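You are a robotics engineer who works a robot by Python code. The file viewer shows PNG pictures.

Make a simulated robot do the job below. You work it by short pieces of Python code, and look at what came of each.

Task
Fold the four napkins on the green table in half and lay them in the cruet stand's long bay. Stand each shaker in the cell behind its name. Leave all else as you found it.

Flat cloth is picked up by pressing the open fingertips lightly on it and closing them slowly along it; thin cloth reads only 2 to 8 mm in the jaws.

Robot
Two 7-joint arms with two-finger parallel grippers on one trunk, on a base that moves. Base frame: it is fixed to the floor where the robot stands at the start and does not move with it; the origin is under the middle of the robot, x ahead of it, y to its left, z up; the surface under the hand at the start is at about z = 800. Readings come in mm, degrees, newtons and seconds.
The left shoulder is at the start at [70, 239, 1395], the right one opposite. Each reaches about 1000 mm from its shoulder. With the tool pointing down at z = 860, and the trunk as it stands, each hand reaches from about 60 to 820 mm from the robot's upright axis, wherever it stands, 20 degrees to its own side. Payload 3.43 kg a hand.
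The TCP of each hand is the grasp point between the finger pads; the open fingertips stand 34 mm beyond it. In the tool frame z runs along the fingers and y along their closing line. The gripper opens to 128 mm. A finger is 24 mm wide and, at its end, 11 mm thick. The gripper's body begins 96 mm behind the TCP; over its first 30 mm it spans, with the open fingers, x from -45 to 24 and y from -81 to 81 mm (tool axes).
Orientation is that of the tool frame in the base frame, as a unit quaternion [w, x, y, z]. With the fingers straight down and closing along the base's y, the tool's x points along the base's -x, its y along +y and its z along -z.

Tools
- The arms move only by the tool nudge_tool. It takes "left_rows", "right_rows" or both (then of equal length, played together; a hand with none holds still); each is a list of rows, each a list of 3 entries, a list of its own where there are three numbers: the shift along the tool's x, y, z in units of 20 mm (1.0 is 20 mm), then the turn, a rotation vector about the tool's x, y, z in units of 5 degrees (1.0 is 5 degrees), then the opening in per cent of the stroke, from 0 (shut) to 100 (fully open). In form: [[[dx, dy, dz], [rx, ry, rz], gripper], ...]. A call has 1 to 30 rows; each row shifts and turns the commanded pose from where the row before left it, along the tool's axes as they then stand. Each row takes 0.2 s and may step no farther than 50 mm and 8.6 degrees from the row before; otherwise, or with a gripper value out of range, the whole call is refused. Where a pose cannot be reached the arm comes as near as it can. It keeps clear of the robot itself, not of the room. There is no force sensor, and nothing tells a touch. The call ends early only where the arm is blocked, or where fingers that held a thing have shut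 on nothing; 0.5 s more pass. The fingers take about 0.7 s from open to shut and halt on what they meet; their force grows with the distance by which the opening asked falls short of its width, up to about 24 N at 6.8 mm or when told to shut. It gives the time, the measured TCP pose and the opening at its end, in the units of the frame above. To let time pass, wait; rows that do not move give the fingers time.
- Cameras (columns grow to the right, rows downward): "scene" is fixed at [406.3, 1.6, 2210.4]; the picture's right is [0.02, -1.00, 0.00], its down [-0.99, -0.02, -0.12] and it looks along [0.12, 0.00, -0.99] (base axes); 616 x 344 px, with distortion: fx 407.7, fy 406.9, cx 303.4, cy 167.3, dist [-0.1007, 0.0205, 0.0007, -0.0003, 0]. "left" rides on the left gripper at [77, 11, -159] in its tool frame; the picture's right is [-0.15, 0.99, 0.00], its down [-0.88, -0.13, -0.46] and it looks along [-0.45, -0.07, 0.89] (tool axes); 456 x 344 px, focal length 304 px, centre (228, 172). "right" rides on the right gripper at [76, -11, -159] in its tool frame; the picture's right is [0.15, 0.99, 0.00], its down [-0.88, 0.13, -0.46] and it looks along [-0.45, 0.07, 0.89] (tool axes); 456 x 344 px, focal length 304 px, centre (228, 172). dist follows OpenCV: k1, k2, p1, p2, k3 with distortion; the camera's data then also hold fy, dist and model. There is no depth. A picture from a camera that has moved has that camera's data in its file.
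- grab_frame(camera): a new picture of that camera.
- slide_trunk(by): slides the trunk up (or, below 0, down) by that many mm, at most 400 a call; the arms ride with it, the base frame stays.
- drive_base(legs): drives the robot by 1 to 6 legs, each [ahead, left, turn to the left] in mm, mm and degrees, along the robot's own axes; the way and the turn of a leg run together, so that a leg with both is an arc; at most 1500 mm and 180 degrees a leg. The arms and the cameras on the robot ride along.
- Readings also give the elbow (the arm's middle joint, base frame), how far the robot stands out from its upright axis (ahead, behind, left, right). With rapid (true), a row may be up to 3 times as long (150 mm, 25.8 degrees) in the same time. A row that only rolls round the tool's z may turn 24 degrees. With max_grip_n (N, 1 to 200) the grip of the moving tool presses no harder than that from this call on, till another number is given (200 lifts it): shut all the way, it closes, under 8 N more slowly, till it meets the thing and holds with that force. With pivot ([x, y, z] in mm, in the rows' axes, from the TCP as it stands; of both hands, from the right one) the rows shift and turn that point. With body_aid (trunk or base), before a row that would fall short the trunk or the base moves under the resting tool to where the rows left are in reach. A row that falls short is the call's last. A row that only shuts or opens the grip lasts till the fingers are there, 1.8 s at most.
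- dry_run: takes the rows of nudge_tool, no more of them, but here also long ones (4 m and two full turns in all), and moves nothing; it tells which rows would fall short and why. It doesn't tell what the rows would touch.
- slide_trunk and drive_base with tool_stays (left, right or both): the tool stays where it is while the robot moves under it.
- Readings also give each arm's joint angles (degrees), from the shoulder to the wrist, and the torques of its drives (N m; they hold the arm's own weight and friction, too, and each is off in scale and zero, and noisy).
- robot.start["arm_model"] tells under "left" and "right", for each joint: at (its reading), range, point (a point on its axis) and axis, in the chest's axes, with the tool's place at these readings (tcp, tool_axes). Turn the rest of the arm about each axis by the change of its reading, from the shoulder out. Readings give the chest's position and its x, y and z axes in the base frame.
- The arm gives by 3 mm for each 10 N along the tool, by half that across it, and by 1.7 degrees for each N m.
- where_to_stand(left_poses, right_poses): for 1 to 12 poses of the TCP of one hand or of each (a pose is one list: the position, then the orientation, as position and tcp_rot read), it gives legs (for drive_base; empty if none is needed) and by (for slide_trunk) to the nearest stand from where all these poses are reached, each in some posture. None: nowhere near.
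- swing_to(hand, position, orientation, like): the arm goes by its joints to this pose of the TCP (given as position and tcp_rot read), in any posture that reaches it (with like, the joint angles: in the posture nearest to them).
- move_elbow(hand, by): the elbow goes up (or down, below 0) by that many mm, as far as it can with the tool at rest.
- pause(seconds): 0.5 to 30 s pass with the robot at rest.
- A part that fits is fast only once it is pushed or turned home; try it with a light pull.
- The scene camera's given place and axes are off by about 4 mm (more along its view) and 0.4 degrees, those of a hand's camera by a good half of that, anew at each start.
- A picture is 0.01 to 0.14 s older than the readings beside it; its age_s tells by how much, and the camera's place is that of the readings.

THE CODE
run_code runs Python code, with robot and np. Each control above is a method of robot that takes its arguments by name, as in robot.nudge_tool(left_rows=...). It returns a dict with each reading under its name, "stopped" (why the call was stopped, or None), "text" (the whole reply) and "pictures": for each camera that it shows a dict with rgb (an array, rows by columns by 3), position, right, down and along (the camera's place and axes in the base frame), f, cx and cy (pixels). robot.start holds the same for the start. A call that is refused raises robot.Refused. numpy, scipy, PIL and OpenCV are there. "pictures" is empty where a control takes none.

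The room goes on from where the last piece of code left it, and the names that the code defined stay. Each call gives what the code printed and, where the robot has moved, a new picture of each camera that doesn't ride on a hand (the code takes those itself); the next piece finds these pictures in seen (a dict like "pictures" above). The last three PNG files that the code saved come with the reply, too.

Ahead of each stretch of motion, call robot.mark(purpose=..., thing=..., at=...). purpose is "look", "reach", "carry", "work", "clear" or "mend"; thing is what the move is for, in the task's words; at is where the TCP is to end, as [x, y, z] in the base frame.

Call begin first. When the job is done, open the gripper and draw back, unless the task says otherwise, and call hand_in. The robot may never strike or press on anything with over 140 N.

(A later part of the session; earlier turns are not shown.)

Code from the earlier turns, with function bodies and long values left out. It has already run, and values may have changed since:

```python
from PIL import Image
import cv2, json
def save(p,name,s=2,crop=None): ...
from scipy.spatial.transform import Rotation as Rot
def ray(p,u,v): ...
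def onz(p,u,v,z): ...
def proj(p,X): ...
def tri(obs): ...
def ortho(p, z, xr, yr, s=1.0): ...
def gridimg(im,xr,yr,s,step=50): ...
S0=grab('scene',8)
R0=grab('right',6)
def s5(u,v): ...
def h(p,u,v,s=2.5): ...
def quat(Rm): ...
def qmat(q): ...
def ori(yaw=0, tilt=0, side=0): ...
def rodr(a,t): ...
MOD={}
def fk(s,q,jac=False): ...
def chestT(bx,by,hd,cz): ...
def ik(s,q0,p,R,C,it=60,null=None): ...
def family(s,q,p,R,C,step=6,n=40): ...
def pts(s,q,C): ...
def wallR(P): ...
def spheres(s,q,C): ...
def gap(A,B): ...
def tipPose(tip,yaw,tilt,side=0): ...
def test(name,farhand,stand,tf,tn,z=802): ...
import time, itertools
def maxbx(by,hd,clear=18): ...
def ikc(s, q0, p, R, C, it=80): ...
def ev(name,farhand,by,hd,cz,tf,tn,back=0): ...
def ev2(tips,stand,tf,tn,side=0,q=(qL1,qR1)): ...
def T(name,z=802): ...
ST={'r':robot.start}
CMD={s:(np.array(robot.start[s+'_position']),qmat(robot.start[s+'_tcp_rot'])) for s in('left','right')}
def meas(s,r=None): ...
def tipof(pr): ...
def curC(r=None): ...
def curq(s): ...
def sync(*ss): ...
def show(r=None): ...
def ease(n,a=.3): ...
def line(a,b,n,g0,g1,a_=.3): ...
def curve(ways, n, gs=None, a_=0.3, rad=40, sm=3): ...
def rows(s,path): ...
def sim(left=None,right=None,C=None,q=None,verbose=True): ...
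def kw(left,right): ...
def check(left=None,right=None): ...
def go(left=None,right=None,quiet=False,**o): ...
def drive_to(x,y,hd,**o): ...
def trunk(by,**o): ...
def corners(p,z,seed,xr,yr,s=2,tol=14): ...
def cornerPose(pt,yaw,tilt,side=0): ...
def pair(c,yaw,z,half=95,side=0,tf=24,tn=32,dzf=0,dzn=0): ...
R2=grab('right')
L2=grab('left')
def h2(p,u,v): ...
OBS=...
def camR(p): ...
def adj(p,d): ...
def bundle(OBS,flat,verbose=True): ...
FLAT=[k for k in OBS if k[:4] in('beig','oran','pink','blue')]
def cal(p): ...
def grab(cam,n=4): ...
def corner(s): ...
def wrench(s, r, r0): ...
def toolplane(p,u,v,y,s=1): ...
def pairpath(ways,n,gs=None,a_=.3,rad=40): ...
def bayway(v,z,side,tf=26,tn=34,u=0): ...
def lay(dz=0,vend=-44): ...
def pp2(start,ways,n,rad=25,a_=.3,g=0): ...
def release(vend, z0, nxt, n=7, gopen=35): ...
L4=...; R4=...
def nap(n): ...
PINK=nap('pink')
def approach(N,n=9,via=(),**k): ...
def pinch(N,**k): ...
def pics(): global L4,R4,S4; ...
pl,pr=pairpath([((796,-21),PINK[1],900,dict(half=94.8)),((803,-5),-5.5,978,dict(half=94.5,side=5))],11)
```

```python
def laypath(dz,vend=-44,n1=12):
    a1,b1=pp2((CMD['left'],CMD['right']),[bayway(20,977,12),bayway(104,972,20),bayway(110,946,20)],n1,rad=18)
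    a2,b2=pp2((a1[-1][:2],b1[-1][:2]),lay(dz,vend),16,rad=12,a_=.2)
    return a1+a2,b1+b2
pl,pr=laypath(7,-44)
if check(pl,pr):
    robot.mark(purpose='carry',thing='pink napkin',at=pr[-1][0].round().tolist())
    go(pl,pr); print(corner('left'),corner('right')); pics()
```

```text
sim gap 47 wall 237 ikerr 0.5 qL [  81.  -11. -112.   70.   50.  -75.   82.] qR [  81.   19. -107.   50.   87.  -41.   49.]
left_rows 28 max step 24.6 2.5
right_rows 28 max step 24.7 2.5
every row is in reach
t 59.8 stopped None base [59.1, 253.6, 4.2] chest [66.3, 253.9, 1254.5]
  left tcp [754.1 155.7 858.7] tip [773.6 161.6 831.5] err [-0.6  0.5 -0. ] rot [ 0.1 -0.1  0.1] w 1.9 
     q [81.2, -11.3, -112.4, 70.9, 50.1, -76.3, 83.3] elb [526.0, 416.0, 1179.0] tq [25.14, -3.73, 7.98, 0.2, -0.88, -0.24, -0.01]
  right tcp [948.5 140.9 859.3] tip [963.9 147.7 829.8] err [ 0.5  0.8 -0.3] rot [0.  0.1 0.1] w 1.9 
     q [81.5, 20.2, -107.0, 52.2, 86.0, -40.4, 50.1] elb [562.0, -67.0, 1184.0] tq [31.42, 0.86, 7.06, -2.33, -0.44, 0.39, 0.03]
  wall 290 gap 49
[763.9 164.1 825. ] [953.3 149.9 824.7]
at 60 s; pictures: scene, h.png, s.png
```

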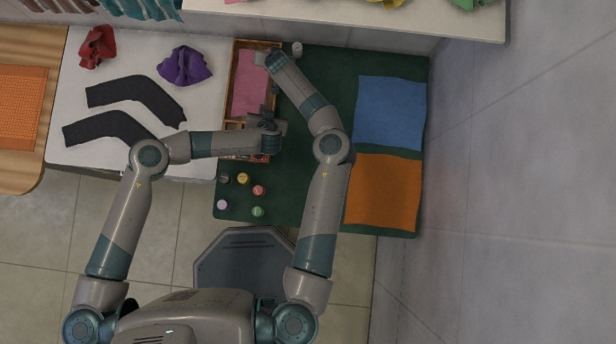

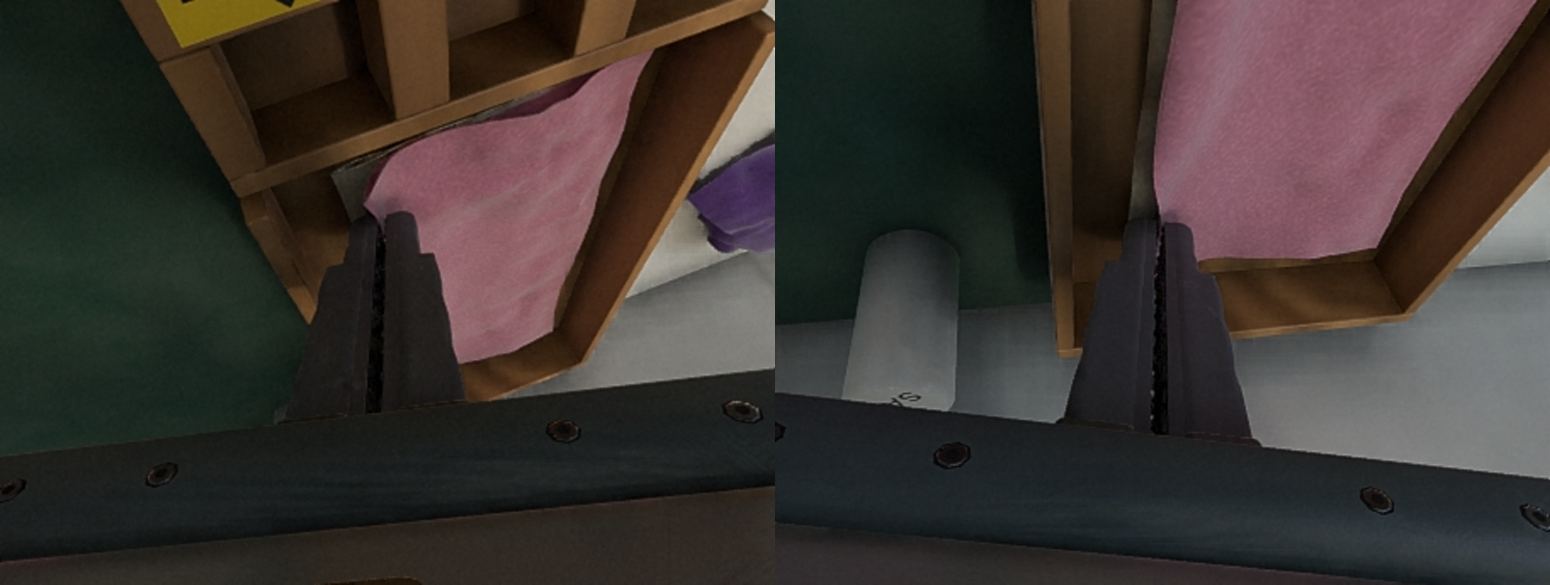

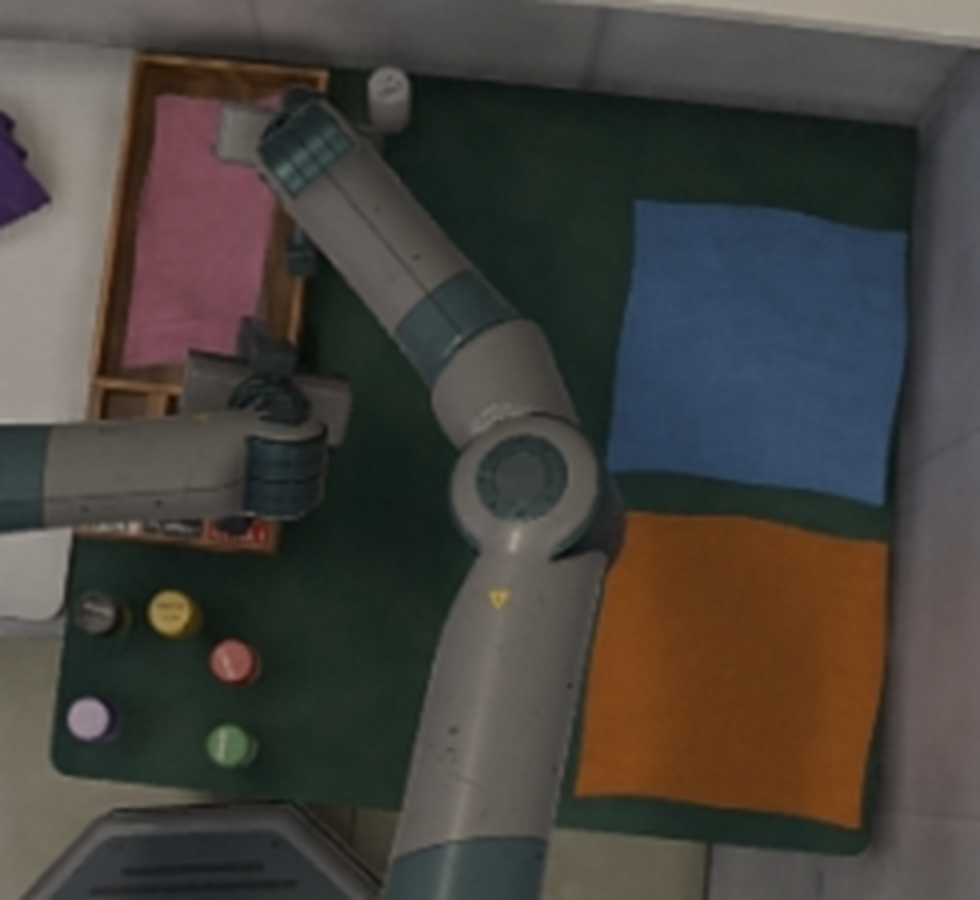

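```python
def iklock(s,q0,p,R,C,j3,it=40):
    c,Rc=C; pc=Rc.T@(p-c); Rt=Rc.T@R; q=np.array(q0,float); q[2]=j3; rng=MOD[s]['rng']; lo=rng[:,0]+3.;hi=rng[:,1]-3.; lo[3]=22; w=np.array([1,1,0,1,1,1,1.])
    for i in range(it):
        pp,RR,P,J=fk(s,q,True); e=np.concatenate([pc-pp,cv2.Rodrigues(Rt@RR.T)[0].ravel()*300]); n=np.linalg.norm(e)
        if n<0.5: break
        Jw=J*w; dq=np.degrees(Jw.T@np.linalg.solve(Jw@Jw.T+50*np.eye(6),e*min(1,120/n))); q=np.clip(q+dq,lo,hi)
    return q,n
BLUE=nap('blue');ORANGE=nap('orange')
def ev3(N,by,hd,cz,tf,tn,j3r,j3l=-100,back=0,z=801):
    bx=maxbx(by,hd,22)-back; C=chestT(bx,by,hd,cz); P=pair(*N,z,tf=tf,tn=tn); Q={}
    for i,(s,q0,j3) in enumerate((('left',[70,-10,-100,70,40,-80,95],j3l),('right',[82,10,-115,50,85,-40,40],j3r))):
        p,R=P[i]; W=p-236*R[:,2]; Sh=C[0]+C[1]@np.array([64.5,239 if s=='left' else -241,0])
        if not 330<np.linalg.norm(W-Sh)<757: return None
        q,e=iklock(s,q0,p,R,C,j3)
        if e>1: return None
        Q[s]=q
    A=spheres('left',Q['left'],C);B=spheres('right',Q['right'],C)
    return dict(stand=(round(bx),by,hd,cz),t=(tf,tn),gap=round(gap(A,B)),wall=round((wallR(B[:,:3])-B[:,3]).min()),qL=Q['left'].round().astype(int).tolist(),qR=Q['right'].round().astype(int).tolist())
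t0=time.time()
for nm,N,bys,hds,czs,tfs in (('blue',BLUE,range(0,181,20),(-30,-25,-20,-15,-10),(1200,1255,1310,1360),(24,28,32,36)),('orange',ORANGE,range(140,341,25),(-50,-45,-40,-35,-30,-25,-20),(1255,1320,1390),(10,17,24))):
    out=[]
    for by,hd,cz,tf in itertools.product(bys,hds,czs,tfs):
        r=ev3(N,by,hd,cz,tf,tf+8,-120)
        if r and r['gap']>20: out.append(r)
    out.sort(key=lambda r:-r['wall']); print(nm,len(out),round(time.time()-t0))
    for r in out[:10]: print('  ',r)
    for hd in hds:
        o=[r for r in out if r['stand'][2]==hd]
        if o: print('  best at',hd,o[0])
```

```text
blue 117 1
   {'stand': (43, 120, -20, 1255), 't': (36, 44), 'gap': 26, 'wall': 58, 'qL': [68, -15, -100, 55, 30, -78, 99], 'qR': [79, 6, -120, 34, 97, -30, 21]}
   {'stand': (44, 140, -20, 1255), 't': (36, 44), 'gap': 22, 'wall': 58, 'qL': [68, -19, -100, 48, 30, -75, 98], 'qR': [79, 6, -120, 31, 102, -30, 15]}
   {'stand': (43, 80, -15, 1310), 't': (32, 40), 'gap': 37, 'wall': 51, 'qL': [63, -17, -100, 50, 29, -72, 95], 'qR': [75, 7, -120, 32, 96, -31, 24]}
   {'stand': (41, 100, -20, 1255), 't': (36, 44), 'gap': 29, 'wall': 50, 'qL': [68, -11, -100, 60, 29, -80, 101], 'qR': [80, 5, -120, 35, 94, -30, 26]}
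   {'stand': (43, 80, -15, 1255), 't': (28, 36), 'gap': 23, 'wall': 42, 'qL': [70, -15, -100, 57, 39, -75, 94], 'qR': [81, 8, -120, 35, 100, -39, 22]}
   {'stand': (41, 60, -15, 1310), 't': (32, 40), 'gap': 39, 'wall': 40, 'qL': [63, -13, -100, 56, 28, -74, 97], 'qR': [75, 6, -120, 33, 93, -31, 28]}
   {'stand': (39, 80, -20, 1255), 't': (36, 44), 'gap': 32, 'wall': 37, 'qL': [68, -8, -100, 66, 28, -81, 102], 'qR': [80, 4, -120, 37, 90, -30, 30]}
   {'stand': (43, 120, -20, 1200), 't': (36, 44), 'gap': 24, 'wall': 37, 'qL': [74, -13, -100, 61, 35, -82, 100], 'qR': [85, 9, -120, 43, 93, -33, 28]}
   {'stand': (45, 40, -10, 1310), 't': (24, 32), 'gap': 34, 'wall': 32, 'qL': [65, -17, -100, 52, 39, -70, 89], 'qR': [77, 9, -120, 33, 100, -40, 24]}
   {'stand': (41, 60, -15, 1255), 't': (28, 36), 'gap': 26, 'wall': 30, 'qL': [71, -12, -100, 62, 39, -77, 96], 'qR': [81, 7, -120, 36, 98, -39, 25]}
  best at -25 {'stand': (32, 0, -25, 1200), 't': (36, 44), 'gap': 21, 'wall': 14, 'qL': [74, 10, -100, 92, 32, -91, 109], 'qR': [83, -9, -120, 33, 92, -36, 32]}
  best at -20 {'stand': (43, 120, -20, 1255), 't': (36, 44), 'gap': 26, 'wall': 58, 'qL': [68, -15, -100, 55, 30, -78, 99], 'qR': [79, 6, -120, 34, 97, -30, 21]}
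  best at -15 {'stand': (43, 80, -15, 1310), 't': (32, 40), 'gap': 37, 'wall': 51, 'qL': [63, -17, -100, 50, 29, -72, 95], 'qR': [75, 7, -120, 32, 96, -31, 24]}
  best at -10 {'stand': (45, 40, -10, 1310), 't': (24, 32), 'gap': 34, 'wall': 32, 'qL': [65, -17, -100, 52, 39, -70, 89], 'qR': [77, 9, -120, 33, 100, -40, 24]}
orange 234 2
   {'stand': (80, 240, -50, 1390), 't': (24, 32), 'gap': 40, 'wall': 57, 'qL': [56, -9, -100, 63, 35, -92, 128], 'qR': [72, 2, -120, 54, 83, -32, 19]}
   {'stand': (82, 265, -50, 1320), 't': (24, 32), 'gap': 37, 'wall': 57, 'qL': [63, -11, -100, 67, 42, -96, 128], 'qR': [80, 6, -120, 62, 86, -35, 19]}
   {'stand': (82, 265, -50, 1390), 't': (24, 32), 'gap': 36, 'wall': 57, 'qL': [56, -13, -100, 55, 36, -89, 125], 'qR': [72, 2, -120, 50, 90, -31, 11]}
   {'stand': (72, 265, -45, 1390), 't': (17, 25), 'gap': 34, 'wall': 57, 'qL': [58, -16, -100, 51, 42, -82, 118], 'qR': [72, 3, -120, 46, 96, -39, 7]}
   {'stand': (72, 265, -45, 1390), 't': (24, 32), 'gap': 49, 'wall': 57, 'qL': [55, -19, -100, 49, 34, -86, 120], 'qR': [73, 8, -120, 55, 85, -31, 18]}
   {'stand': (84, 290, -50, 1255), 't': (24, 32), 'gap': 30, 'wall': 57, 'qL': [71, -12, -100, 67, 50, -97, 128], 'qR': [86, 9, -120, 66, 92, -37, 16]}
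   {'stand': (84, 290, -50, 1320), 't': (24, 32), 'gap': 33, 'wall': 57, 'qL': [64, -14, -100, 59, 43, -93, 125], 'qR': [79, 6, -120, 58, 92, -35, 12]}
   {'stand': (84, 290, -50, 1390), 't': (24, 32), 'gap': 30, 'wall': 57, 'qL': [56, -18, -100, 46, 37, -85, 122], 'qR': [71, 2, -120, 45, 97, -32, 3]}
   {'stand': (74, 290, -45, 1320), 't': (24, 32), 'gap': 43, 'wall': 57, 'qL': [63, -20, -100, 52, 41, -90, 120], 'qR': [80, 12, -120, 62, 88, -34, 18]}
   {'stand': (86, 315, -50, 1255), 't': (24, 32), 'gap': 24, 'wall': 57, 'qL': [71, -16, -100, 59, 50, -95, 124], 'qR': [86, 9, -120, 62, 97, -38, 10]}
  best at -50 {'stand': (80, 240, -50, 1390), 't': (24, 32), 'gap': 40, 'wall': 57, 'qL': [56, -9, -100, 63, 35, -92, 128], 'qR': [72, 2, -120, 54, 83, -32, 19]}
  best at -45 {'stand': (72, 265, -45, 1390), 't': (17, 25), 'gap': 34, 'wall': 57, 'qL': [58, -16, -100, 51, 42, -82, 118], 'qR': [72, 3, -120, 46, 96, -39, 7]}
  best at -40 {'stand': (60, 215, -40, 1390), 't': (10, 18), 'gap': 41, 'wall': 56, 'qL': [58, -12, -100, 61, 47, -81, 117], 'qR': [73, 4, -120, 49, 95, -46, 14]}
  best at -35 {'stand': (54, 215, -35, 1390), 't': (10, 18), 'gap': 53, 'wall': 44, 'qL': [57, -17, -100, 55, 46, -80, 112], 'qR': [74, 11, -120, 55, 92, -45, 20]}
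  best at -30 {'stand': (48, 190, -30, 1390), 't': (10, 18), 'gap': 58, 'wall': 6, 'qL': [56, -19, -100, 57, 44, -81, 110], 'qR': [75, 17, -120, 63, 86, -45, 30]}
  best at -25 {'stand': (45, 165, -25, 1390), 't': (10, 18), 'gap': 58, 'wall': -29, 'qL': [54, -20, -100, 60, 41, -82, 109], 'qR': [76, 22, -120, 71, 80, -44, 39]}
  best at -20 {'stand': (44, 140, -20, 1320), 't': (10, 18), 'gap': 58, 'wall': -80, 'qL': [60, -20, -100, 72, 46, -89, 111], 'qR': [83, 31, -120, 86, 76, -49, 50]}
at 60 s; pictures: none, as the robot has not moved
```

```python
def evp(P,st,j3r,j3l=-104):
    C=chestT(*st); Q={}
    for i,(s,q0,j3) in enumerate((('left',[70,-10,-100,70,40,-80,95],j3l),('right',[82,10,-115,50,85,-40,40],j3r))):
        q,e=iklock(s,q0,*P[i],C,j3)
        if e>1: return None
        Q[s]=q
    A=spheres('left',Q['left'],C);B=spheres('right',Q['right'],C)
    return dict(gap=round(gap(A,B)),elbw=round((wallR(B[:14,:3])-B[:14,3]).min()),qL=Q['left'].round().astype(int).tolist(),qR=Q['right'].round().astype(int).tolist())
for nm,N,bxs,bys,hds,tfs,dts in (('blue',BLUE,(25,42),range(60,161,20),(-22,-20,-18,-16,-14,-12),(28,31,34,37),(4,8)),('orange',ORANGE,(0,20,40,60),range(200,341,20),(-50,-45,-40,-35),(12,18,24),(4,8))):
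    out=[]
    for bx,by,hd,tf,dt in itertools.product(bxs,bys,hds,tfs,dts):
        r=evp(pair(*N,801,tf=tf,tn=tf+dt),(bx,by,hd,1255),-116)
        if r and r['qR'][3]>=31 and r['qL'][1]>=-17: out.append((min(r['elbw']-18,r['gap']),(bx,by,hd,tf,dt),r))
    out.sort(key=lambda r:-r[0]); print(nm,len(out))
    for r in out[:8]: print('  ',r)
```

```text
blue 118
   (26, (42, 120, -20, 37, 8), {'gap': 26, 'elbw': 56, 'qL': [70, -15, -104, 55, 32, -77, 102], 'qR': [78, 7, -116, 35, 91, -30, 24]})
   (25, (25, 60, -20, 37, 8), {'gap': 25, 'elbw': 43, 'qL': [71, -6, -104, 69, 30, -80, 105], 'qR': [78, 0, -116, 31, 89, -31, 27]})
   (25, (25, 100, -18, 37, 8), {'gap': 25, 'elbw': 55, 'qL': [70, -15, -104, 55, 32, -75, 101], 'qR': [78, 6, -116, 33, 92, -30, 24]})
   (24, (42, 80, -20, 34, 8), {'gap': 24, 'elbw': 42, 'qL': [71, -9, -104, 66, 35, -79, 104], 'qR': [79, 3, -116, 34, 91, -34, 25]})
   (23, (25, 80, -16, 34, 8), {'gap': 25, 'elbw': 41, 'qL': [71, -14, -104, 58, 35, -75, 99], 'qR': [79, 7, -116, 34, 91, -34, 26]})
   (23, (42, 80, -22, 37, 8), {'gap': 28, 'elbw': 41, 'qL': [71, -6, -104, 69, 31, -82, 107], 'qR': [78, 2, -116, 35, 87, -31, 28]})
   (23, (42, 100, -22, 37, 8), {'gap': 23, 'elbw': 57, 'qL': [70, -9, -104, 63, 31, -80, 105], 'qR': [78, 2, -116, 32, 92, -30, 23]})
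   (23, (42, 100, -18, 34, 8), {'gap': 27, 'elbw': 41, 'qL': [71, -15, -104, 57, 35, -76, 101], 'qR': [79, 8, -116, 37, 90, -33, 26]})
orange 428
   (30, (60, 280, -45, 24, 8), {'gap': 30, 'elbw': 51, 'qL': [73, -16, -104, 65, 52, -93, 126], 'qR': [85, 13, -116, 68, 86, -40, 21]})
   (29, (0, 260, -40, 24, 8), {'gap': 29, 'elbw': 52, 'qL': [73, -15, -104, 64, 51, -90, 120], 'qR': [84, 12, -116, 61, 89, -41, 20]})
   (28, (40, 260, -45, 24, 8), {'gap': 30, 'elbw': 46, 'qL': [73, -12, -104, 71, 52, -94, 127], 'qR': [84, 10, -116, 65, 87, -41, 22]})
   (24, (20, 240, -45, 24, 8), {'gap': 29, 'elbw': 42, 'qL': [74, -8, -104, 76, 51, -95, 129], 'qR': [84, 7, -116, 63, 87, -41, 23]})
   (24, (40, 280, -45, 24, 8), {'gap': 24, 'elbw': 65, 'qL': [73, -14, -104, 65, 52, -92, 125], 'qR': [84, 10, -116, 62, 90, -40, 17]})
   (24, (60, 260, -50, 24, 8), {'gap': 24, 'elbw': 55, 'qL': [74, -7, -104, 76, 53, -97, 133], 'qR': [84, 6, -116, 64, 88, -41, 20]})
   (24, (60, 260, -45, 18, 8), {'gap': 24, 'elbw': 50, 'qL': [75, -11, -104, 71, 58, -91, 127], 'qR': [85, 9, -116, 64, 92, -47, 18]})
   (23, (0, 220, -45, 24, 8), {'gap': 28, 'elbw': 41, 'qL': [74, -4, -104, 81, 51, -95, 129], 'qR': [84, 3, -116, 60, 88, -42, 23]})
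at 60 s; pictures: none, as the robot has not moved
```

```python
def xform(P,a,b):
    # pose pair given for stand a -> the same arm posture at stand b
    Rz=Rot.from_euler('z',b[2]-a[2],degrees=True).as_matrix()
    return tuple((Rz@(p-[a[0],a[1],0])+[b[0],b[1],0],Rz@R) for p,R in P)
def stand_now(): c,Rc=curC(); return (c[0],c[1],float(np.degrees(np.arctan2(Rc[1,0],Rc[0,0]))),c[2])
SB=(44,112,-20,1255); print(stand_now())
bc,byaw=BLUE
seq=[pair(bc+[-5,10],byaw,905,tf=27,tn=35),pair(bc,byaw,860,tf=31.5,tn=39.5),pair(bc,byaw,830,tf=35,tn=43),pair(bc,byaw,801,tf=36.5,tn=44.5),
     pair(bc+[8,6],byaw,860,tf=33.5,tn=41.5),pair(bc+[20,25],byaw-2,920,tf=31,tn=39),pair(bc+[32,70],byaw-10,975,tf=30,tn=38),pair(bc+[38,110],byaw-18,1000,tf=30,tn=38)]
for P in seq: print(P[1][0].round(),evp(P,SB,-112),evp(P,SB,-95) and evp(P,SB,-95)['elbw'])
for P in (seq[0],seq[-1]):
    Q=xform(P,SB,stand_now()); print([tipof(x).round() for x in Q])
pl,pr=release(-44,825,[xform(seq[0],SB,stand_now())],9)
check(pl,pr)
```

```text
(np.float64(66.3), np.float64(253.9), 4.278488091756238, np.float64(1254.5))
[ 858. -287.  941.] {'gap': -16, 'elbw': 59, 'qL': [85, -10, -104, 67, 55, -80, 100], 'qR': [87, 5, -112, 35, 99, -49, 17]} 54
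[ 861. -297.  895.] {'gap': 3, 'elbw': 48, 'qL': [79, -12, -104, 62, 45, -79, 101], 'qR': [83, 7, -112, 36, 94, -41, 20]} 44
[ 859. -297.  865.] {'gap': 18, 'elbw': 39, 'qL': [74, -13, -104, 61, 37, -79, 102], 'qR': [81, 8, -112, 39, 87, -35, 26]} 35
[ 858. -296.  835.] {'gap': 25, 'elbw': 47, 'qL': [70, -14, -104, 58, 32, -78, 103], 'qR': [78, 7, -112, 37, 85, -32, 26]} 42
[ 867. -291.  895.] {'gap': 6, 'elbw': 51, 'qL': [78, -11, -104, 64, 42, -80, 102], 'qR': [83, 6, -112, 37, 92, -39, 22]} 47
[ 881. -275.  955.] {'gap': -14, 'elbw': 78, 'qL': [86, -6, -104, 72, 51, -80, 100], 'qR': [87, 2, -112, 32, 97, -47, 20]} 74
[ 891. -242. 1010.] {'gap': -4, 'elbw': 121, 'qL': [93, 6, -104, 87, 55, -77, 95], 'qR': [91, -3, -112, 27, 96, -54, 29]} 116
[ 893. -213. 1035.] {'gap': 24, 'elbw': 158, 'qL': [96, 16, -104, 98, 55, -72, 88], 'qR': [93, -8, -112, 23, 93, -59, 39]} 155
[array([807., 168., 912.]), array([987., 230., 910.])]
[array([ 800.,  304., 1007.]), array([ 991.,  307., 1006.])]
sim gap -21 wall 285 ikerr 0.5 qL [  85.  -10. -102.   67.   54.  -81.   99.] qR [  86.    6. -105.   35.   92.  -52.   17.]
left_rows 12 max step 24.2 5.4
right_rows 12 max step 24.3 5.4
every row is in reach
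at 60 s; pictures: scene
```

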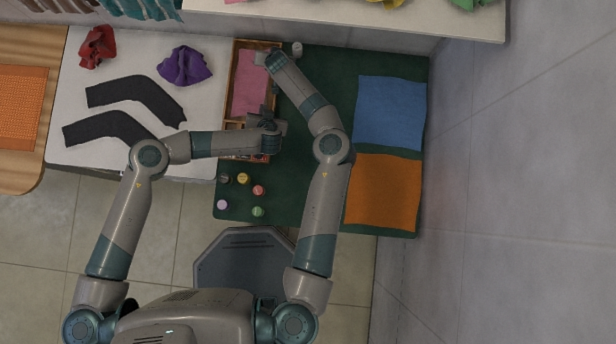

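```python
def mix(a,b): return (a[0],b[1])
hov=mix(pair(bc+[-15,65],byaw-8,900,tf=27,tn=43),pair(bc+[-5,10],byaw,905,tf=27,tn=35))
mid=mix(pair(bc+[-6,28],byaw-3,852,tn=44.5),pair(bc+[0,3],byaw,858,tf=32))
low=mix(pair(bc+[-1,5],byaw,822,tn=44.5),pair(bc,byaw,824,tf=35))
pin=pair(bc,byaw,801,tf=36.5,tn=44.5)
BLIFT=[(bc+[6,14],byaw-4,850,dict(tf=35,tn=44.5,half=94.8)),(bc+[14,38],byaw-10,910,dict(tf=34,tn=43,half=94.5)),(bc+[22,72],byaw-16,965,dict(tf=32,tn=41,half=94.5)),(bc+[24,105],byaw-19,998,dict(tf=30,tn=39,half=94.5,side=5))]
for P in [hov,mid,low,pin]+[pair(*w[:3],**w[3]) for w in BLIFT]: print(P[1][0].round(),evp(P,SB,-112),evp(P,SB,-125)['gap'],evp(P,SB,-100)['gap'])
for P in (hov,pair(*BLIFT[-1][:3],**BLIFT[-1][3])):
    Q=xform(P,SB,stand_now()); print([tipof(x).round() for x in Q])
pl,pr=release(-44,825,[xform(hov,SB,stand_now())],8)
check(pl,pr)
```

```text
[ 858. -287.  941.] {'gap': 71, 'elbw': 59, 'qL': [82, 2, -104, 91, 39, -85, 105], 'qR': [87, 5, -112, 35, 99, -49, 17]} 75 66
[ 860. -294.  893.] {'gap': 44, 'elbw': 46, 'qL': [76, -6, -104, 75, 35, -83, 105], 'qR': [83, 7, -112, 38, 93, -41, 22]} 52 36
[ 859. -297.  859.] {'gap': 27, 'elbw': 42, 'qL': [72, -12, -104, 62, 34, -80, 104], 'qR': [80, 8, -112, 38, 87, -35, 25]} 38 16
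[ 858. -296.  835.] {'gap': 25, 'elbw': 47, 'qL': [70, -14, -104, 58, 32, -78, 103], 'qR': [78, 7, -112, 37, 85, -32, 26]} 34 14
[ 864. -288.  885.] {'gap': 29, 'elbw': 45, 'qL': [76, -7, -104, 71, 35, -80, 102], 'qR': [82, 7, -112, 41, 83, -38, 34]} 38 19
[ 870. -273.  945.] {'gap': 38, 'elbw': 55, 'qL': [84, 1, -104, 84, 41, -79, 100], 'qR': [88, 6, -112, 43, 82, -46, 43]} 42 32
[ 876. -248. 1000.] {'gap': 48, 'elbw': 87, 'qL': [91, 9, -104, 94, 48, -75, 94], 'qR': [92, 1, -112, 40, 85, -54, 47]} 48 46
[ 877. -222. 1033.] {'gap': 48, 'elbw': 92, 'qL': [96, 13, -104, 98, 53, -77, 88], 'qR': [95, 1, -112, 40, 91, -56, 50]} 49 49
[array([771., 226., 908.]), array([987., 230., 910.])]
[array([ 790.,  294., 1006.]), array([ 980.,  294., 1004.])]
sim gap 47 wall 285 ikerr 0.5 qL [  85.    1. -108.   91.   42.  -82.  108.] qR [  86.    6. -105.   35.   92.  -52.   17.]
left_rows 11 max step 22.8 5.2
right_rows 11 max step 25.4 6.1
every row is in reach
at 60 s; pictures: scene
```

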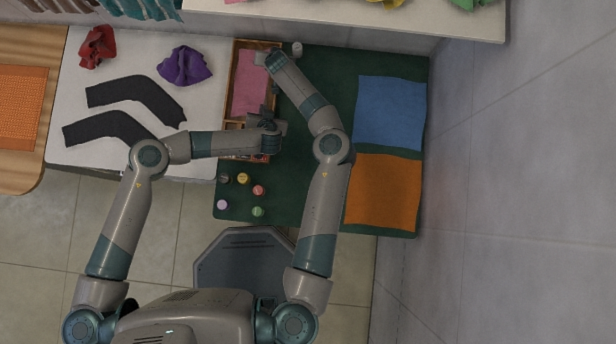

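```python
robot.mark(purpose='clear',thing='pink napkin',at=pr[-1][0].round().tolist())
go(pl,pr); pics()
C=chestT(*SB); B=spheres('right',curq('right'),C); print('wall at blue stand',(wallR(B[:,:3])-B[:,3]).round())
```

```text
t 63.6 stopped None base [59.1, 253.6, 4.2] chest [66.3, 254.7, 1255.8]
  left tcp [747.4 221.5 932.6] tip [770.1 225.8 907.7] err [-0.9  0.4 -0.5] rot [-0.3  0.1  0. ] w 45.9 
     q [85.3, 1.5, -107.4, 92.0, 41.5, -83.1, 108.4] elb [539.0, 511.0, 1212.0] tq [26.04, -1.98, 8.55, 0.29, -0.91, -0.1, 0.05]
  right tcp [972.9 225.2 940.1] tip [987.5 230.2 909.8] err [ 0.1  0.1 -0.6] rot [-0.2 -0.   0.4] w 45.9 
     q [86.1, 7.5, -103.9, 38.3, 90.0, -52.0, 19.1] elb [575.0, 29.0, 1219.0] tq [33.1, 1.01, 5.54, -2.22, -0.44, 0.3, 0.11]
  wall 351 gap 77
wall at blue stand [188. 175. 154. 133. 113.  92.  72.  43.  59.  64.  70.  82.  88.  93.
  99. 105. 111. 110. 112. 166.  65. 116. 120. 139. 131. 132.]
at 64 s; pictures: scene, h.png, s.png
```

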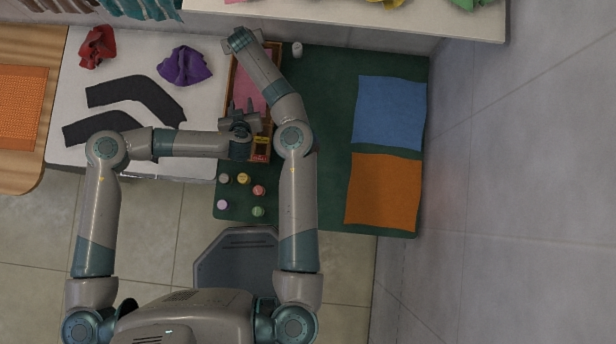

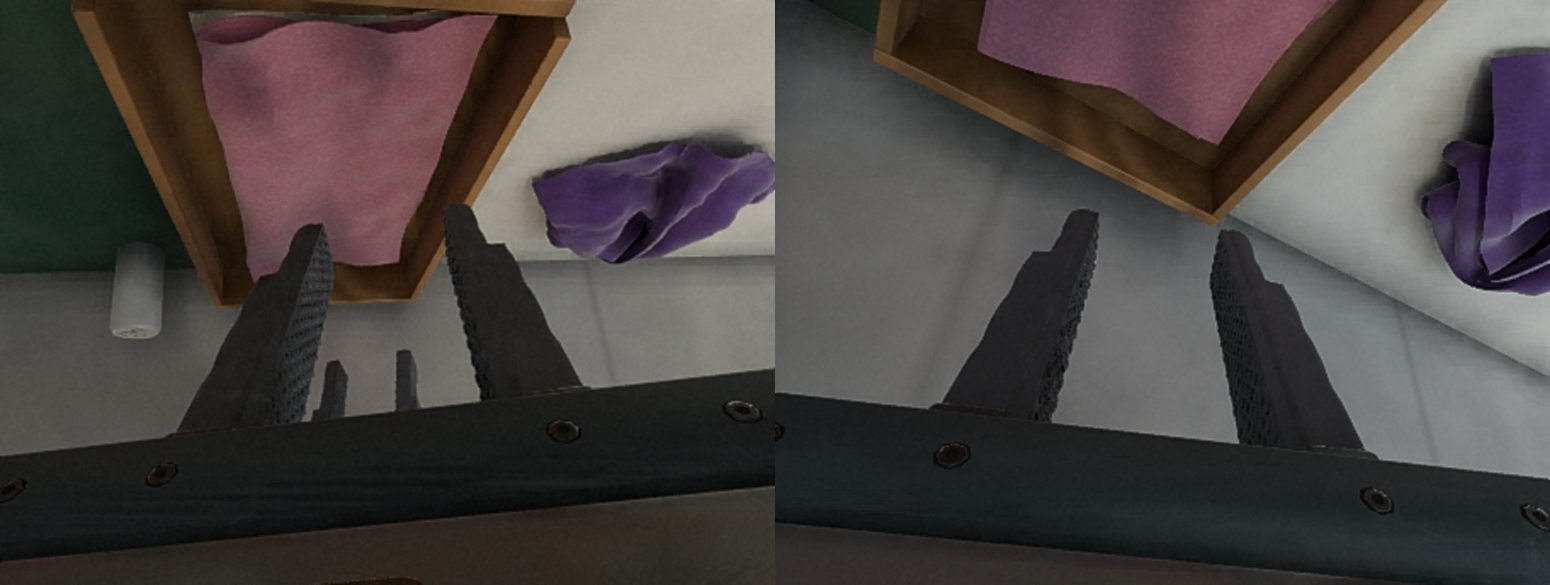

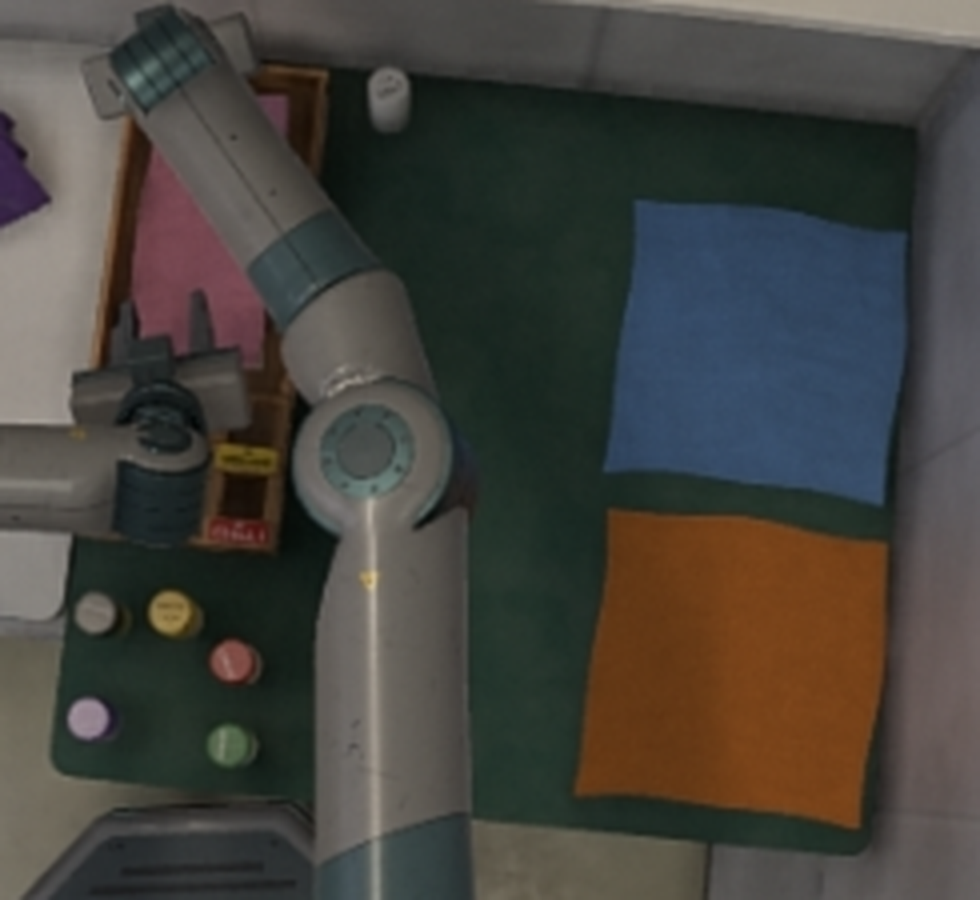

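```python
Sc=cal(S0)
for nm,(u,v),z in [('floorwall1',(942,597),0),('floorwall2',(925,850),0),('corner',(1073,140),801),('tab fr',(1045,570),801),('tab mid',(1058,380),801)]:
    X=onz(Sc,(u+.5)/2.5-.5,(v+.5)/2.5-.5,z); print(nm,X.round(),wallR(X).round())
for X in (onz(cal(R2),19,201.5,801),onz(cal(R0),8,176,801),onz(cal(R0),1,124,801),onz(cal(L2),0,161,801),onz(cal(L2),116,234,801)): print(X.round(),wallR(X).round())
xr=(250,1050);yr=(-520,-300)
im=ortho(Sc,801,xr,yr,1.5); im=np.clip(im*1.8,0,255).astype(np.uint8); Image.fromarray(gridimg(im,xr,yr,1.5)).save('s.png')
```

```text
floorwall1 [ 285. -387.    0.] 11.0
floorwall2 [-253. -361.    0.] 5.0
corner [ 994. -437.  801.] 12.0
tab fr [ 368. -390.  801.] 14.0
tab mid [ 636. -409.  801.] 14.0
[ 994. -438.  801.] 11.0
[ 701. -414.  801.] 14.0
[ 616. -409.  801.] 12.0
[ 586. -409.  801.] 11.0
[ 963. -423.  801.] 24.0
at 64 s; pictures: s.png
```

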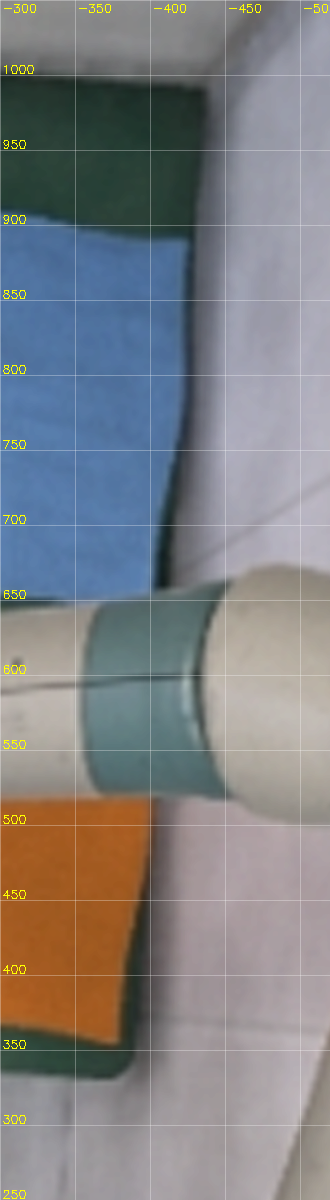

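```python
def wallR(P): return P[...,1]-(-370-0.06*P[...,0]-0.012*np.maximum(P[...,0]-300,0))
SB=(46,124,-20.3,1255)
for P in [hov,mid,low,pin]+[pair(*w[:3],**w[3]) for w in BLIFT]: print(evp(P,SB,-120))
print(maxbx(124,-20.3,0))
robot.mark(purpose='reach',thing='blue napkin',at=pin[1][0].round().tolist())
r=robot.move_elbow(hand='right',by=35); ST['r']=r; show()
B=spheres('right',curq('right'),chestT(*SB)); w=(wallR(B[:,:3])-B[:,3]).min(); print('wall at blue stand',w)
if w>40:
    drive_to(40,124,-20.3); print(stand_now()); pics()
```

```text
{'gap': 68, 'elbw': 61, 'qL': [82, 1, -104, 89, 40, -84, 105], 'qR': [89, 4, -120, 34, 109, -47, 14]}
{'gap': 45, 'elbw': 49, 'qL': [76, -8, -104, 73, 35, -83, 105], 'qR': [85, 6, -120, 36, 102, -38, 18]}
{'gap': 31, 'elbw': 45, 'qL': [72, -14, -104, 59, 34, -79, 103], 'qR': [82, 7, -120, 37, 97, -32, 22]}
{'gap': 29, 'elbw': 49, 'qL': [70, -16, -104, 55, 33, -77, 102], 'qR': [80, 6, -120, 35, 95, -29, 23]}
{'gap': 32, 'elbw': 47, 'qL': [76, -9, -104, 68, 36, -80, 102], 'qR': [85, 6, -120, 40, 92, -35, 32]}
{'gap': 38, 'elbw': 57, 'qL': [84, -1, -104, 82, 42, -79, 99], 'qR': [90, 5, -120, 42, 90, -42, 42]}
{'gap': 46, 'elbw': 87, 'qL': [91, 8, -104, 93, 48, -75, 94], 'qR': [94, 1, -120, 40, 93, -50, 46]}
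{'gap': 49, 'elbw': 94, 'qL': [95, 12, -104, 97, 54, -77, 88], 'qR': [97, 0, -120, 40, 99, -52, 49]}
64.75813497597022
t 65.0 stopped None base [59.1, 253.6, 4.2] chest [66.5, 254.8, 1253.0]
  left tcp [747.5 221.5 932.3] tip [770.2 225.8 907.4] err [-0.8  0.4 -0.8] rot [-0.3  0.1  0. ] w 45.9 
     q [85.6, 1.5, -107.3, 92.1, 41.7, -83.2, 108.3] elb [539.0, 511.0, 1210.0] tq [26.92, -1.24, 9.07, 0.9, -0.95, -0.29, 0.01]
  right tcp [972.6 225.7 940. ] tip [987.2 230.8 909.7] err [-0.2  0.6 -0.7] rot [ 0.  -0.1  0.3] w 45.9 
     q [93.3, 4.2, -129.9, 38.8, 116.6, -42.7, 16.5] elb [576.0, 47.0, 1257.0] tq [33.55, 0.53, 5.05, -5.75, -0.57, 0.24, 0.05]
  wall 340 gap 84
wall at blue stand 59.35734522173982
t 67.2 stopped None base [40.6, 125.2, -19.8] chest [46.9, 121.1, 1253.0]
  left tcp [ 654.7 -188.9  933.2] tip [ 677.2 -194.1  908.3] err [0. 0. 0.] rot [0. 0. 0.] w 45.9 
     q [85.6, 1.3, -107.2, 91.9, 42.0, -83.4, 108.1] elb [583.0, 161.0, 1211.0] tq [25.75, -1.48, 8.53, 0.54, -0.96, -0.23, 0.05]
  right tcp [ 861.7 -276.9  940.6] tip [ 877.1 -278.2  910.3] err [0. 0. 0.] rot [0. 0. 0.] w 45.9 
     q [93.4, 4.1, -130.1, 38.8, 116.8, -42.7, 16.4] elb [427.0, -276.0, 1258.0] tq [32.84, 0.51, 4.53, -6.32, -0.28, 0.31, 0.02]
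  wall 60 gap 83
(np.float64(46.9), np.float64(121.1), -19.913387151563867, np.float64(1253.0))
at 67 s; pictures: scene, h.png, s.png
```

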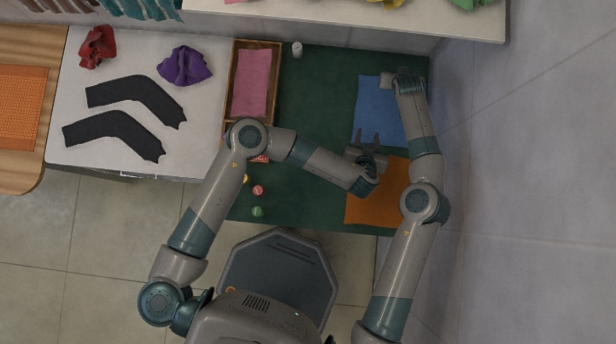

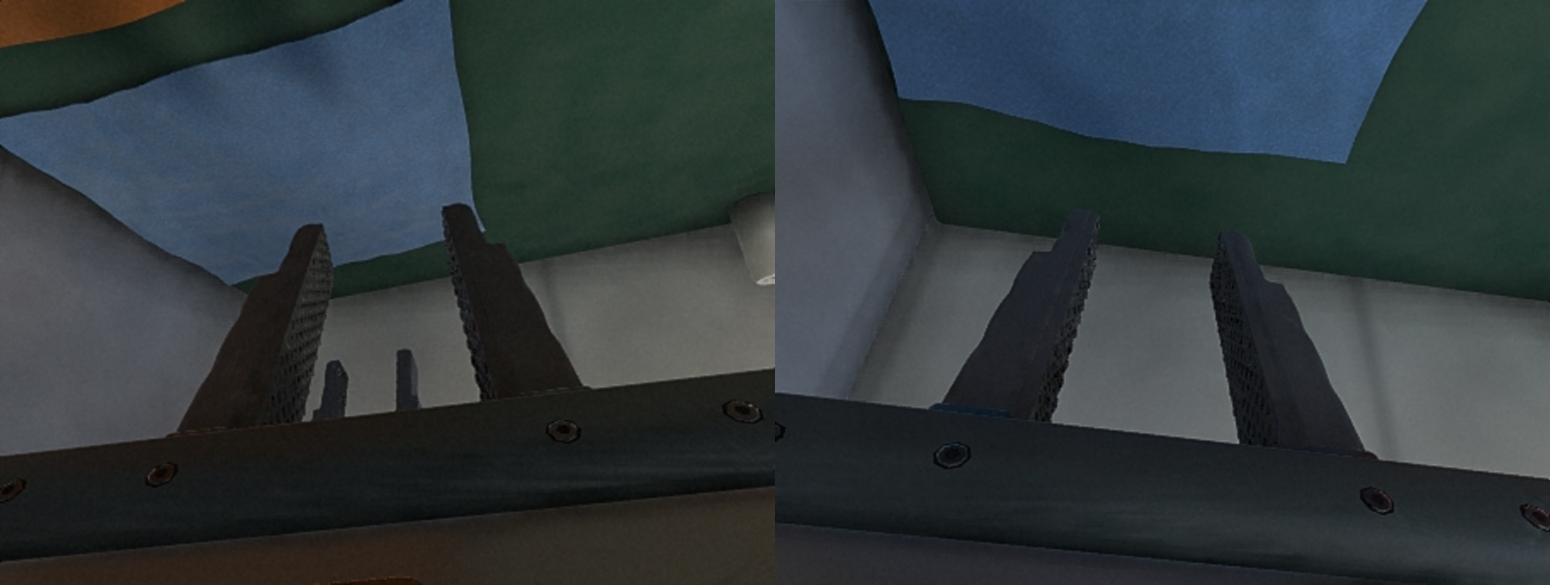

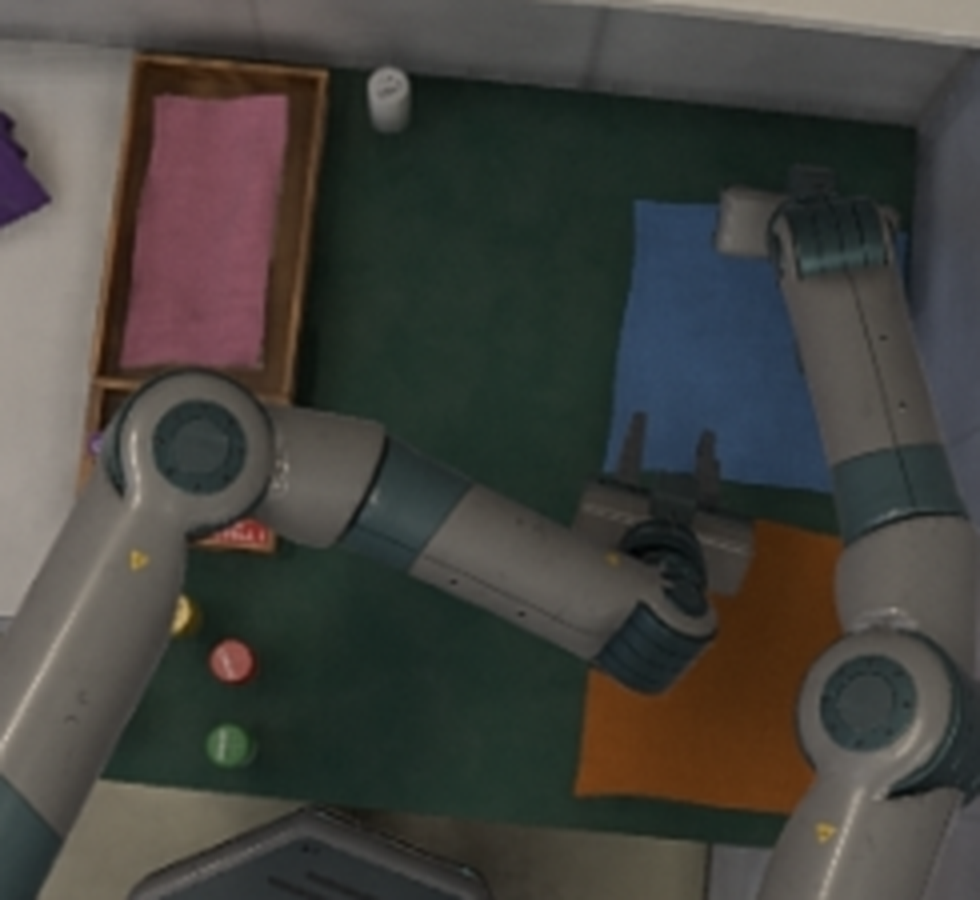

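```python
OBS['blueFR'].append(h(R4,124,97,1.7)); OBS['blueFL'].append(h(R4,572,163,1.7))
PT=bundle(OBS,FLAT,False); BLUE=nap('blue'); bc,byaw=BLUE; print(BLUE)
KB=dict(tf=36,tn=44)
mid=mix(pair(bc+[-6,28],byaw-3,852,tn=44),pair(bc+[0,3],byaw,858,tf=31))
low=mix(pair(bc+[-1,4],byaw,822,tn=44),pair(bc,byaw,824,tf=34))
B_=pair(bc,byaw,806,**KB); C_=pair(bc,byaw,799.5,**KB)
pl,pr=[curve([CMD[s],mid[i],low[i],B_[i]],8,[35]*4,rad=15)+line(B_[i],C_[i],2,35,35) for i,s in enumerate(('left','right'))]
if check(pl,pr):
    r0=ST['r']; r=go(pl,pr)
    for s in('left','right'): print(s,corner(s),wrench(s,r,r0).round(1))
    pics()
```

```text
(array([ 776. , -289.8]), -5.57)
sim gap 37 wall 46 ikerr 0.5 qL [  74.  -17. -110.   55.   39.  -74.  105.] qR [  83.    5. -135.   36.  111.  -24.   22.]
left_rows 10 max step 21.7 1.4
right_rows 10 max step 16.9 1.6
every row is in reach
t 69.8 stopped None base [40.6, 125.3, -19.8] chest [45.9, 122.0, 1252.8]
  left tcp [ 664.9 -278.6  833.9] tip [ 688.5 -281.   809.5] err [0.4 0.3 1.6] rot [-0.1 -0.2 -0.1] w 42.2 
     q [73.9, -16.4, -110.2, 56.0, 38.8, -75.1, 105.6] elb [497.9, 54.0, 1130.0] tq [23.0, -5.52, 6.13, 1.19, -0.39, -0.06, 0.08]
  right tcp [ 858.8 -297.9  836.1] tip [ 878.8 -299.8  808.6] err [ 0.5 -0.1  2. ] rot [ 0.1 -0.1  0.2] w 43.3 
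     q [82.6, 7.4, -126.1, 39.3, 98.4, -26.9, 26.3] elb [413.0, -295.0, 1179.0] tq [27.83, 0.22, 3.22, -3.24, -0.23, -0.25, 0.14]
  wall 41 gap 38
left [ 679.9 -280.1  801.2] [2.6 2.7 3.7]
right [ 869.1 -298.8  801.6] [ 5.9 -2.   3. ]
at 70 s; pictures: scene, h.png, s.png
```

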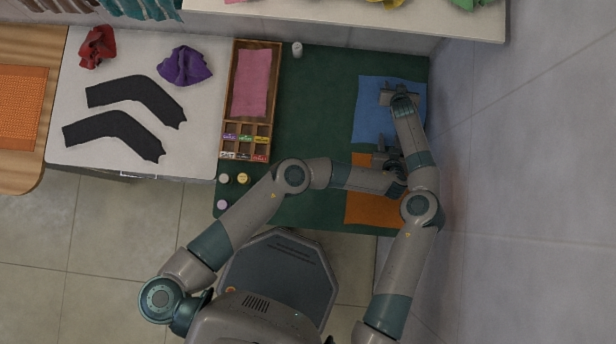

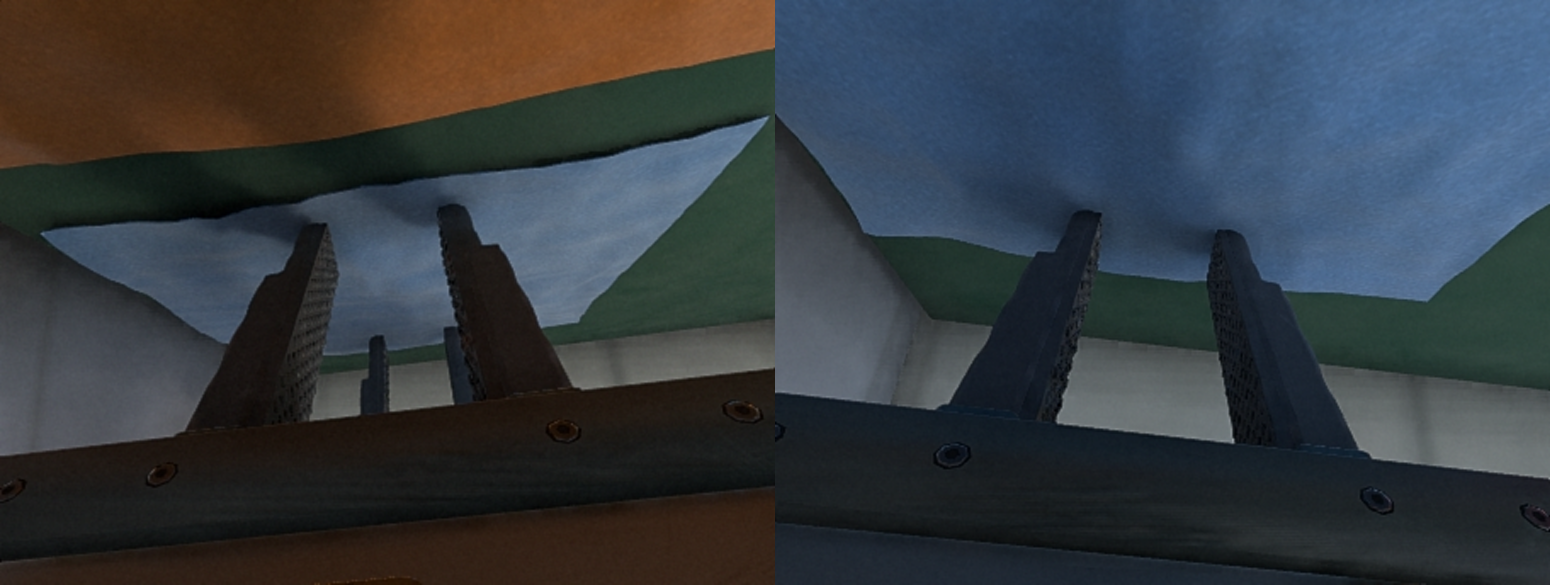

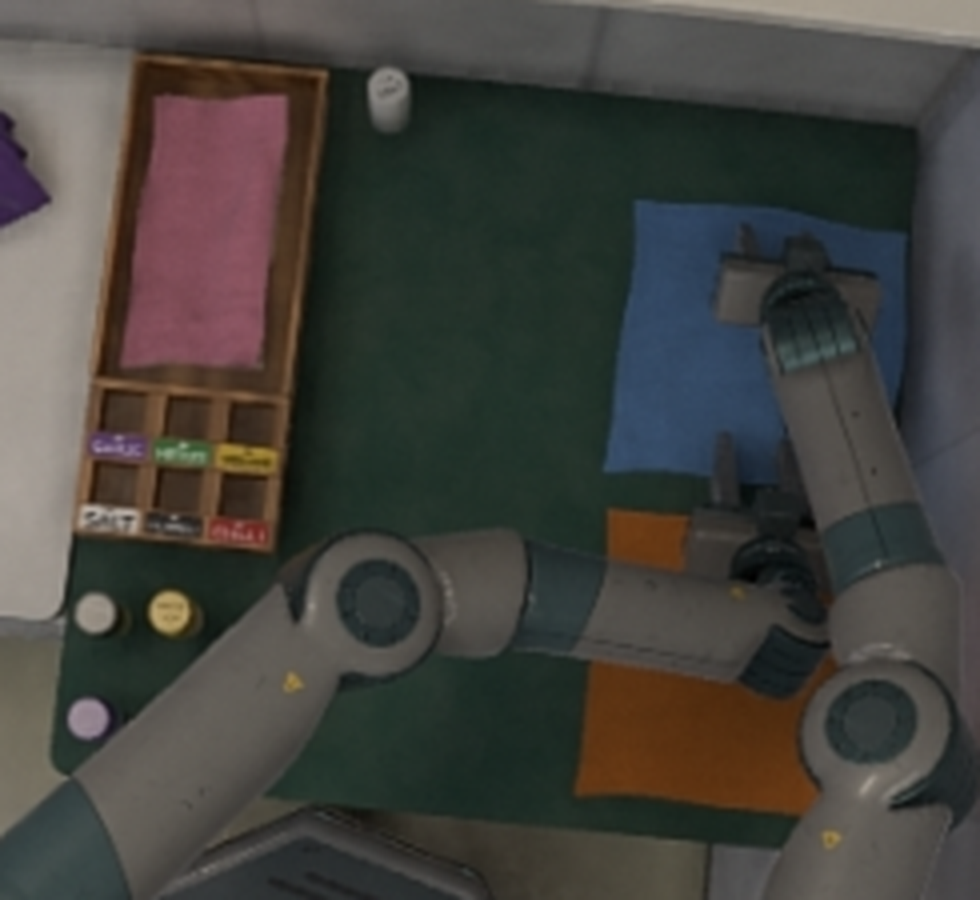

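```python
robot.mark(purpose='work',thing='blue napkin',at=CMD['right'][0].round().tolist())
a,b=pinch(BLUE,**KB)
a=[(p,R,min(g,30) if i==0 else g-(1 if g>11 else 0)) for i,(p,R,g) in enumerate(a)]; b=[(p,R,a[i][2]) for i,(p,R,g) in enumerate(b)]
go(a,b); pics()
BLIFT=[(bc+[8,14],byaw-4,850,dict(tf=34.5,tn=44,half=94.8)),(bc+[17,38],byaw-10,910,dict(tf=33.5,tn=42.5,half=94.5)),(bc+[23,72],byaw-16,965,dict(tf=32,tn=41,half=94.5)),(bc+[24,105],byaw-19,998,dict(tf=30,tn=39,half=94.5,side=5))]
pl,pr=pairpath(BLIFT,13,rad=30)
check(pl,pr)
```

```text
t 73.8 stopped None base [40.6, 125.3, -19.8] chest [45.7, 121.9, 1252.7]
  left tcp [ 664.8 -278.4  833.9] tip [ 688.5 -280.7  809.6] err [0.3 0.5 1.3] rot [-0.1 -0.3 -0. ] w 9.2 
     q [73.7, -16.4, -110.0, 56.1, 38.5, -75.3, 105.7] elb [498.0, 55.0, 1130.0] tq [23.07, -3.96, 6.1, 0.34, -0.45, -0.27, 0.1]
  right tcp [ 859.1 -297.8  836.1] tip [ 879.  -299.7  808.6] err [0.8 0.  1.7] rot [-0. -0.  0.] w 1.9 
     q [82.5, 7.2, -126.0, 39.0, 98.2, -27.3, 26.3] elb [413.0, -293.0, 1178.0] tq [27.86, -0.2, 3.39, -3.67, -0.19, -0.15, 0.1]
  wall 42 gap 38
sim gap 31 wall 47 ikerr 0.5 qL [  96.   12. -104.   97.   54.  -77.   87.] qR [  99.   -0. -125.   41.  104.  -50.   49.]
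left_rows 13 max step 24.6 2.3
right_rows 13 max step 21.6 2.3
every row is in reach
at 74 s; pictures: scene, h.png, s.png
```

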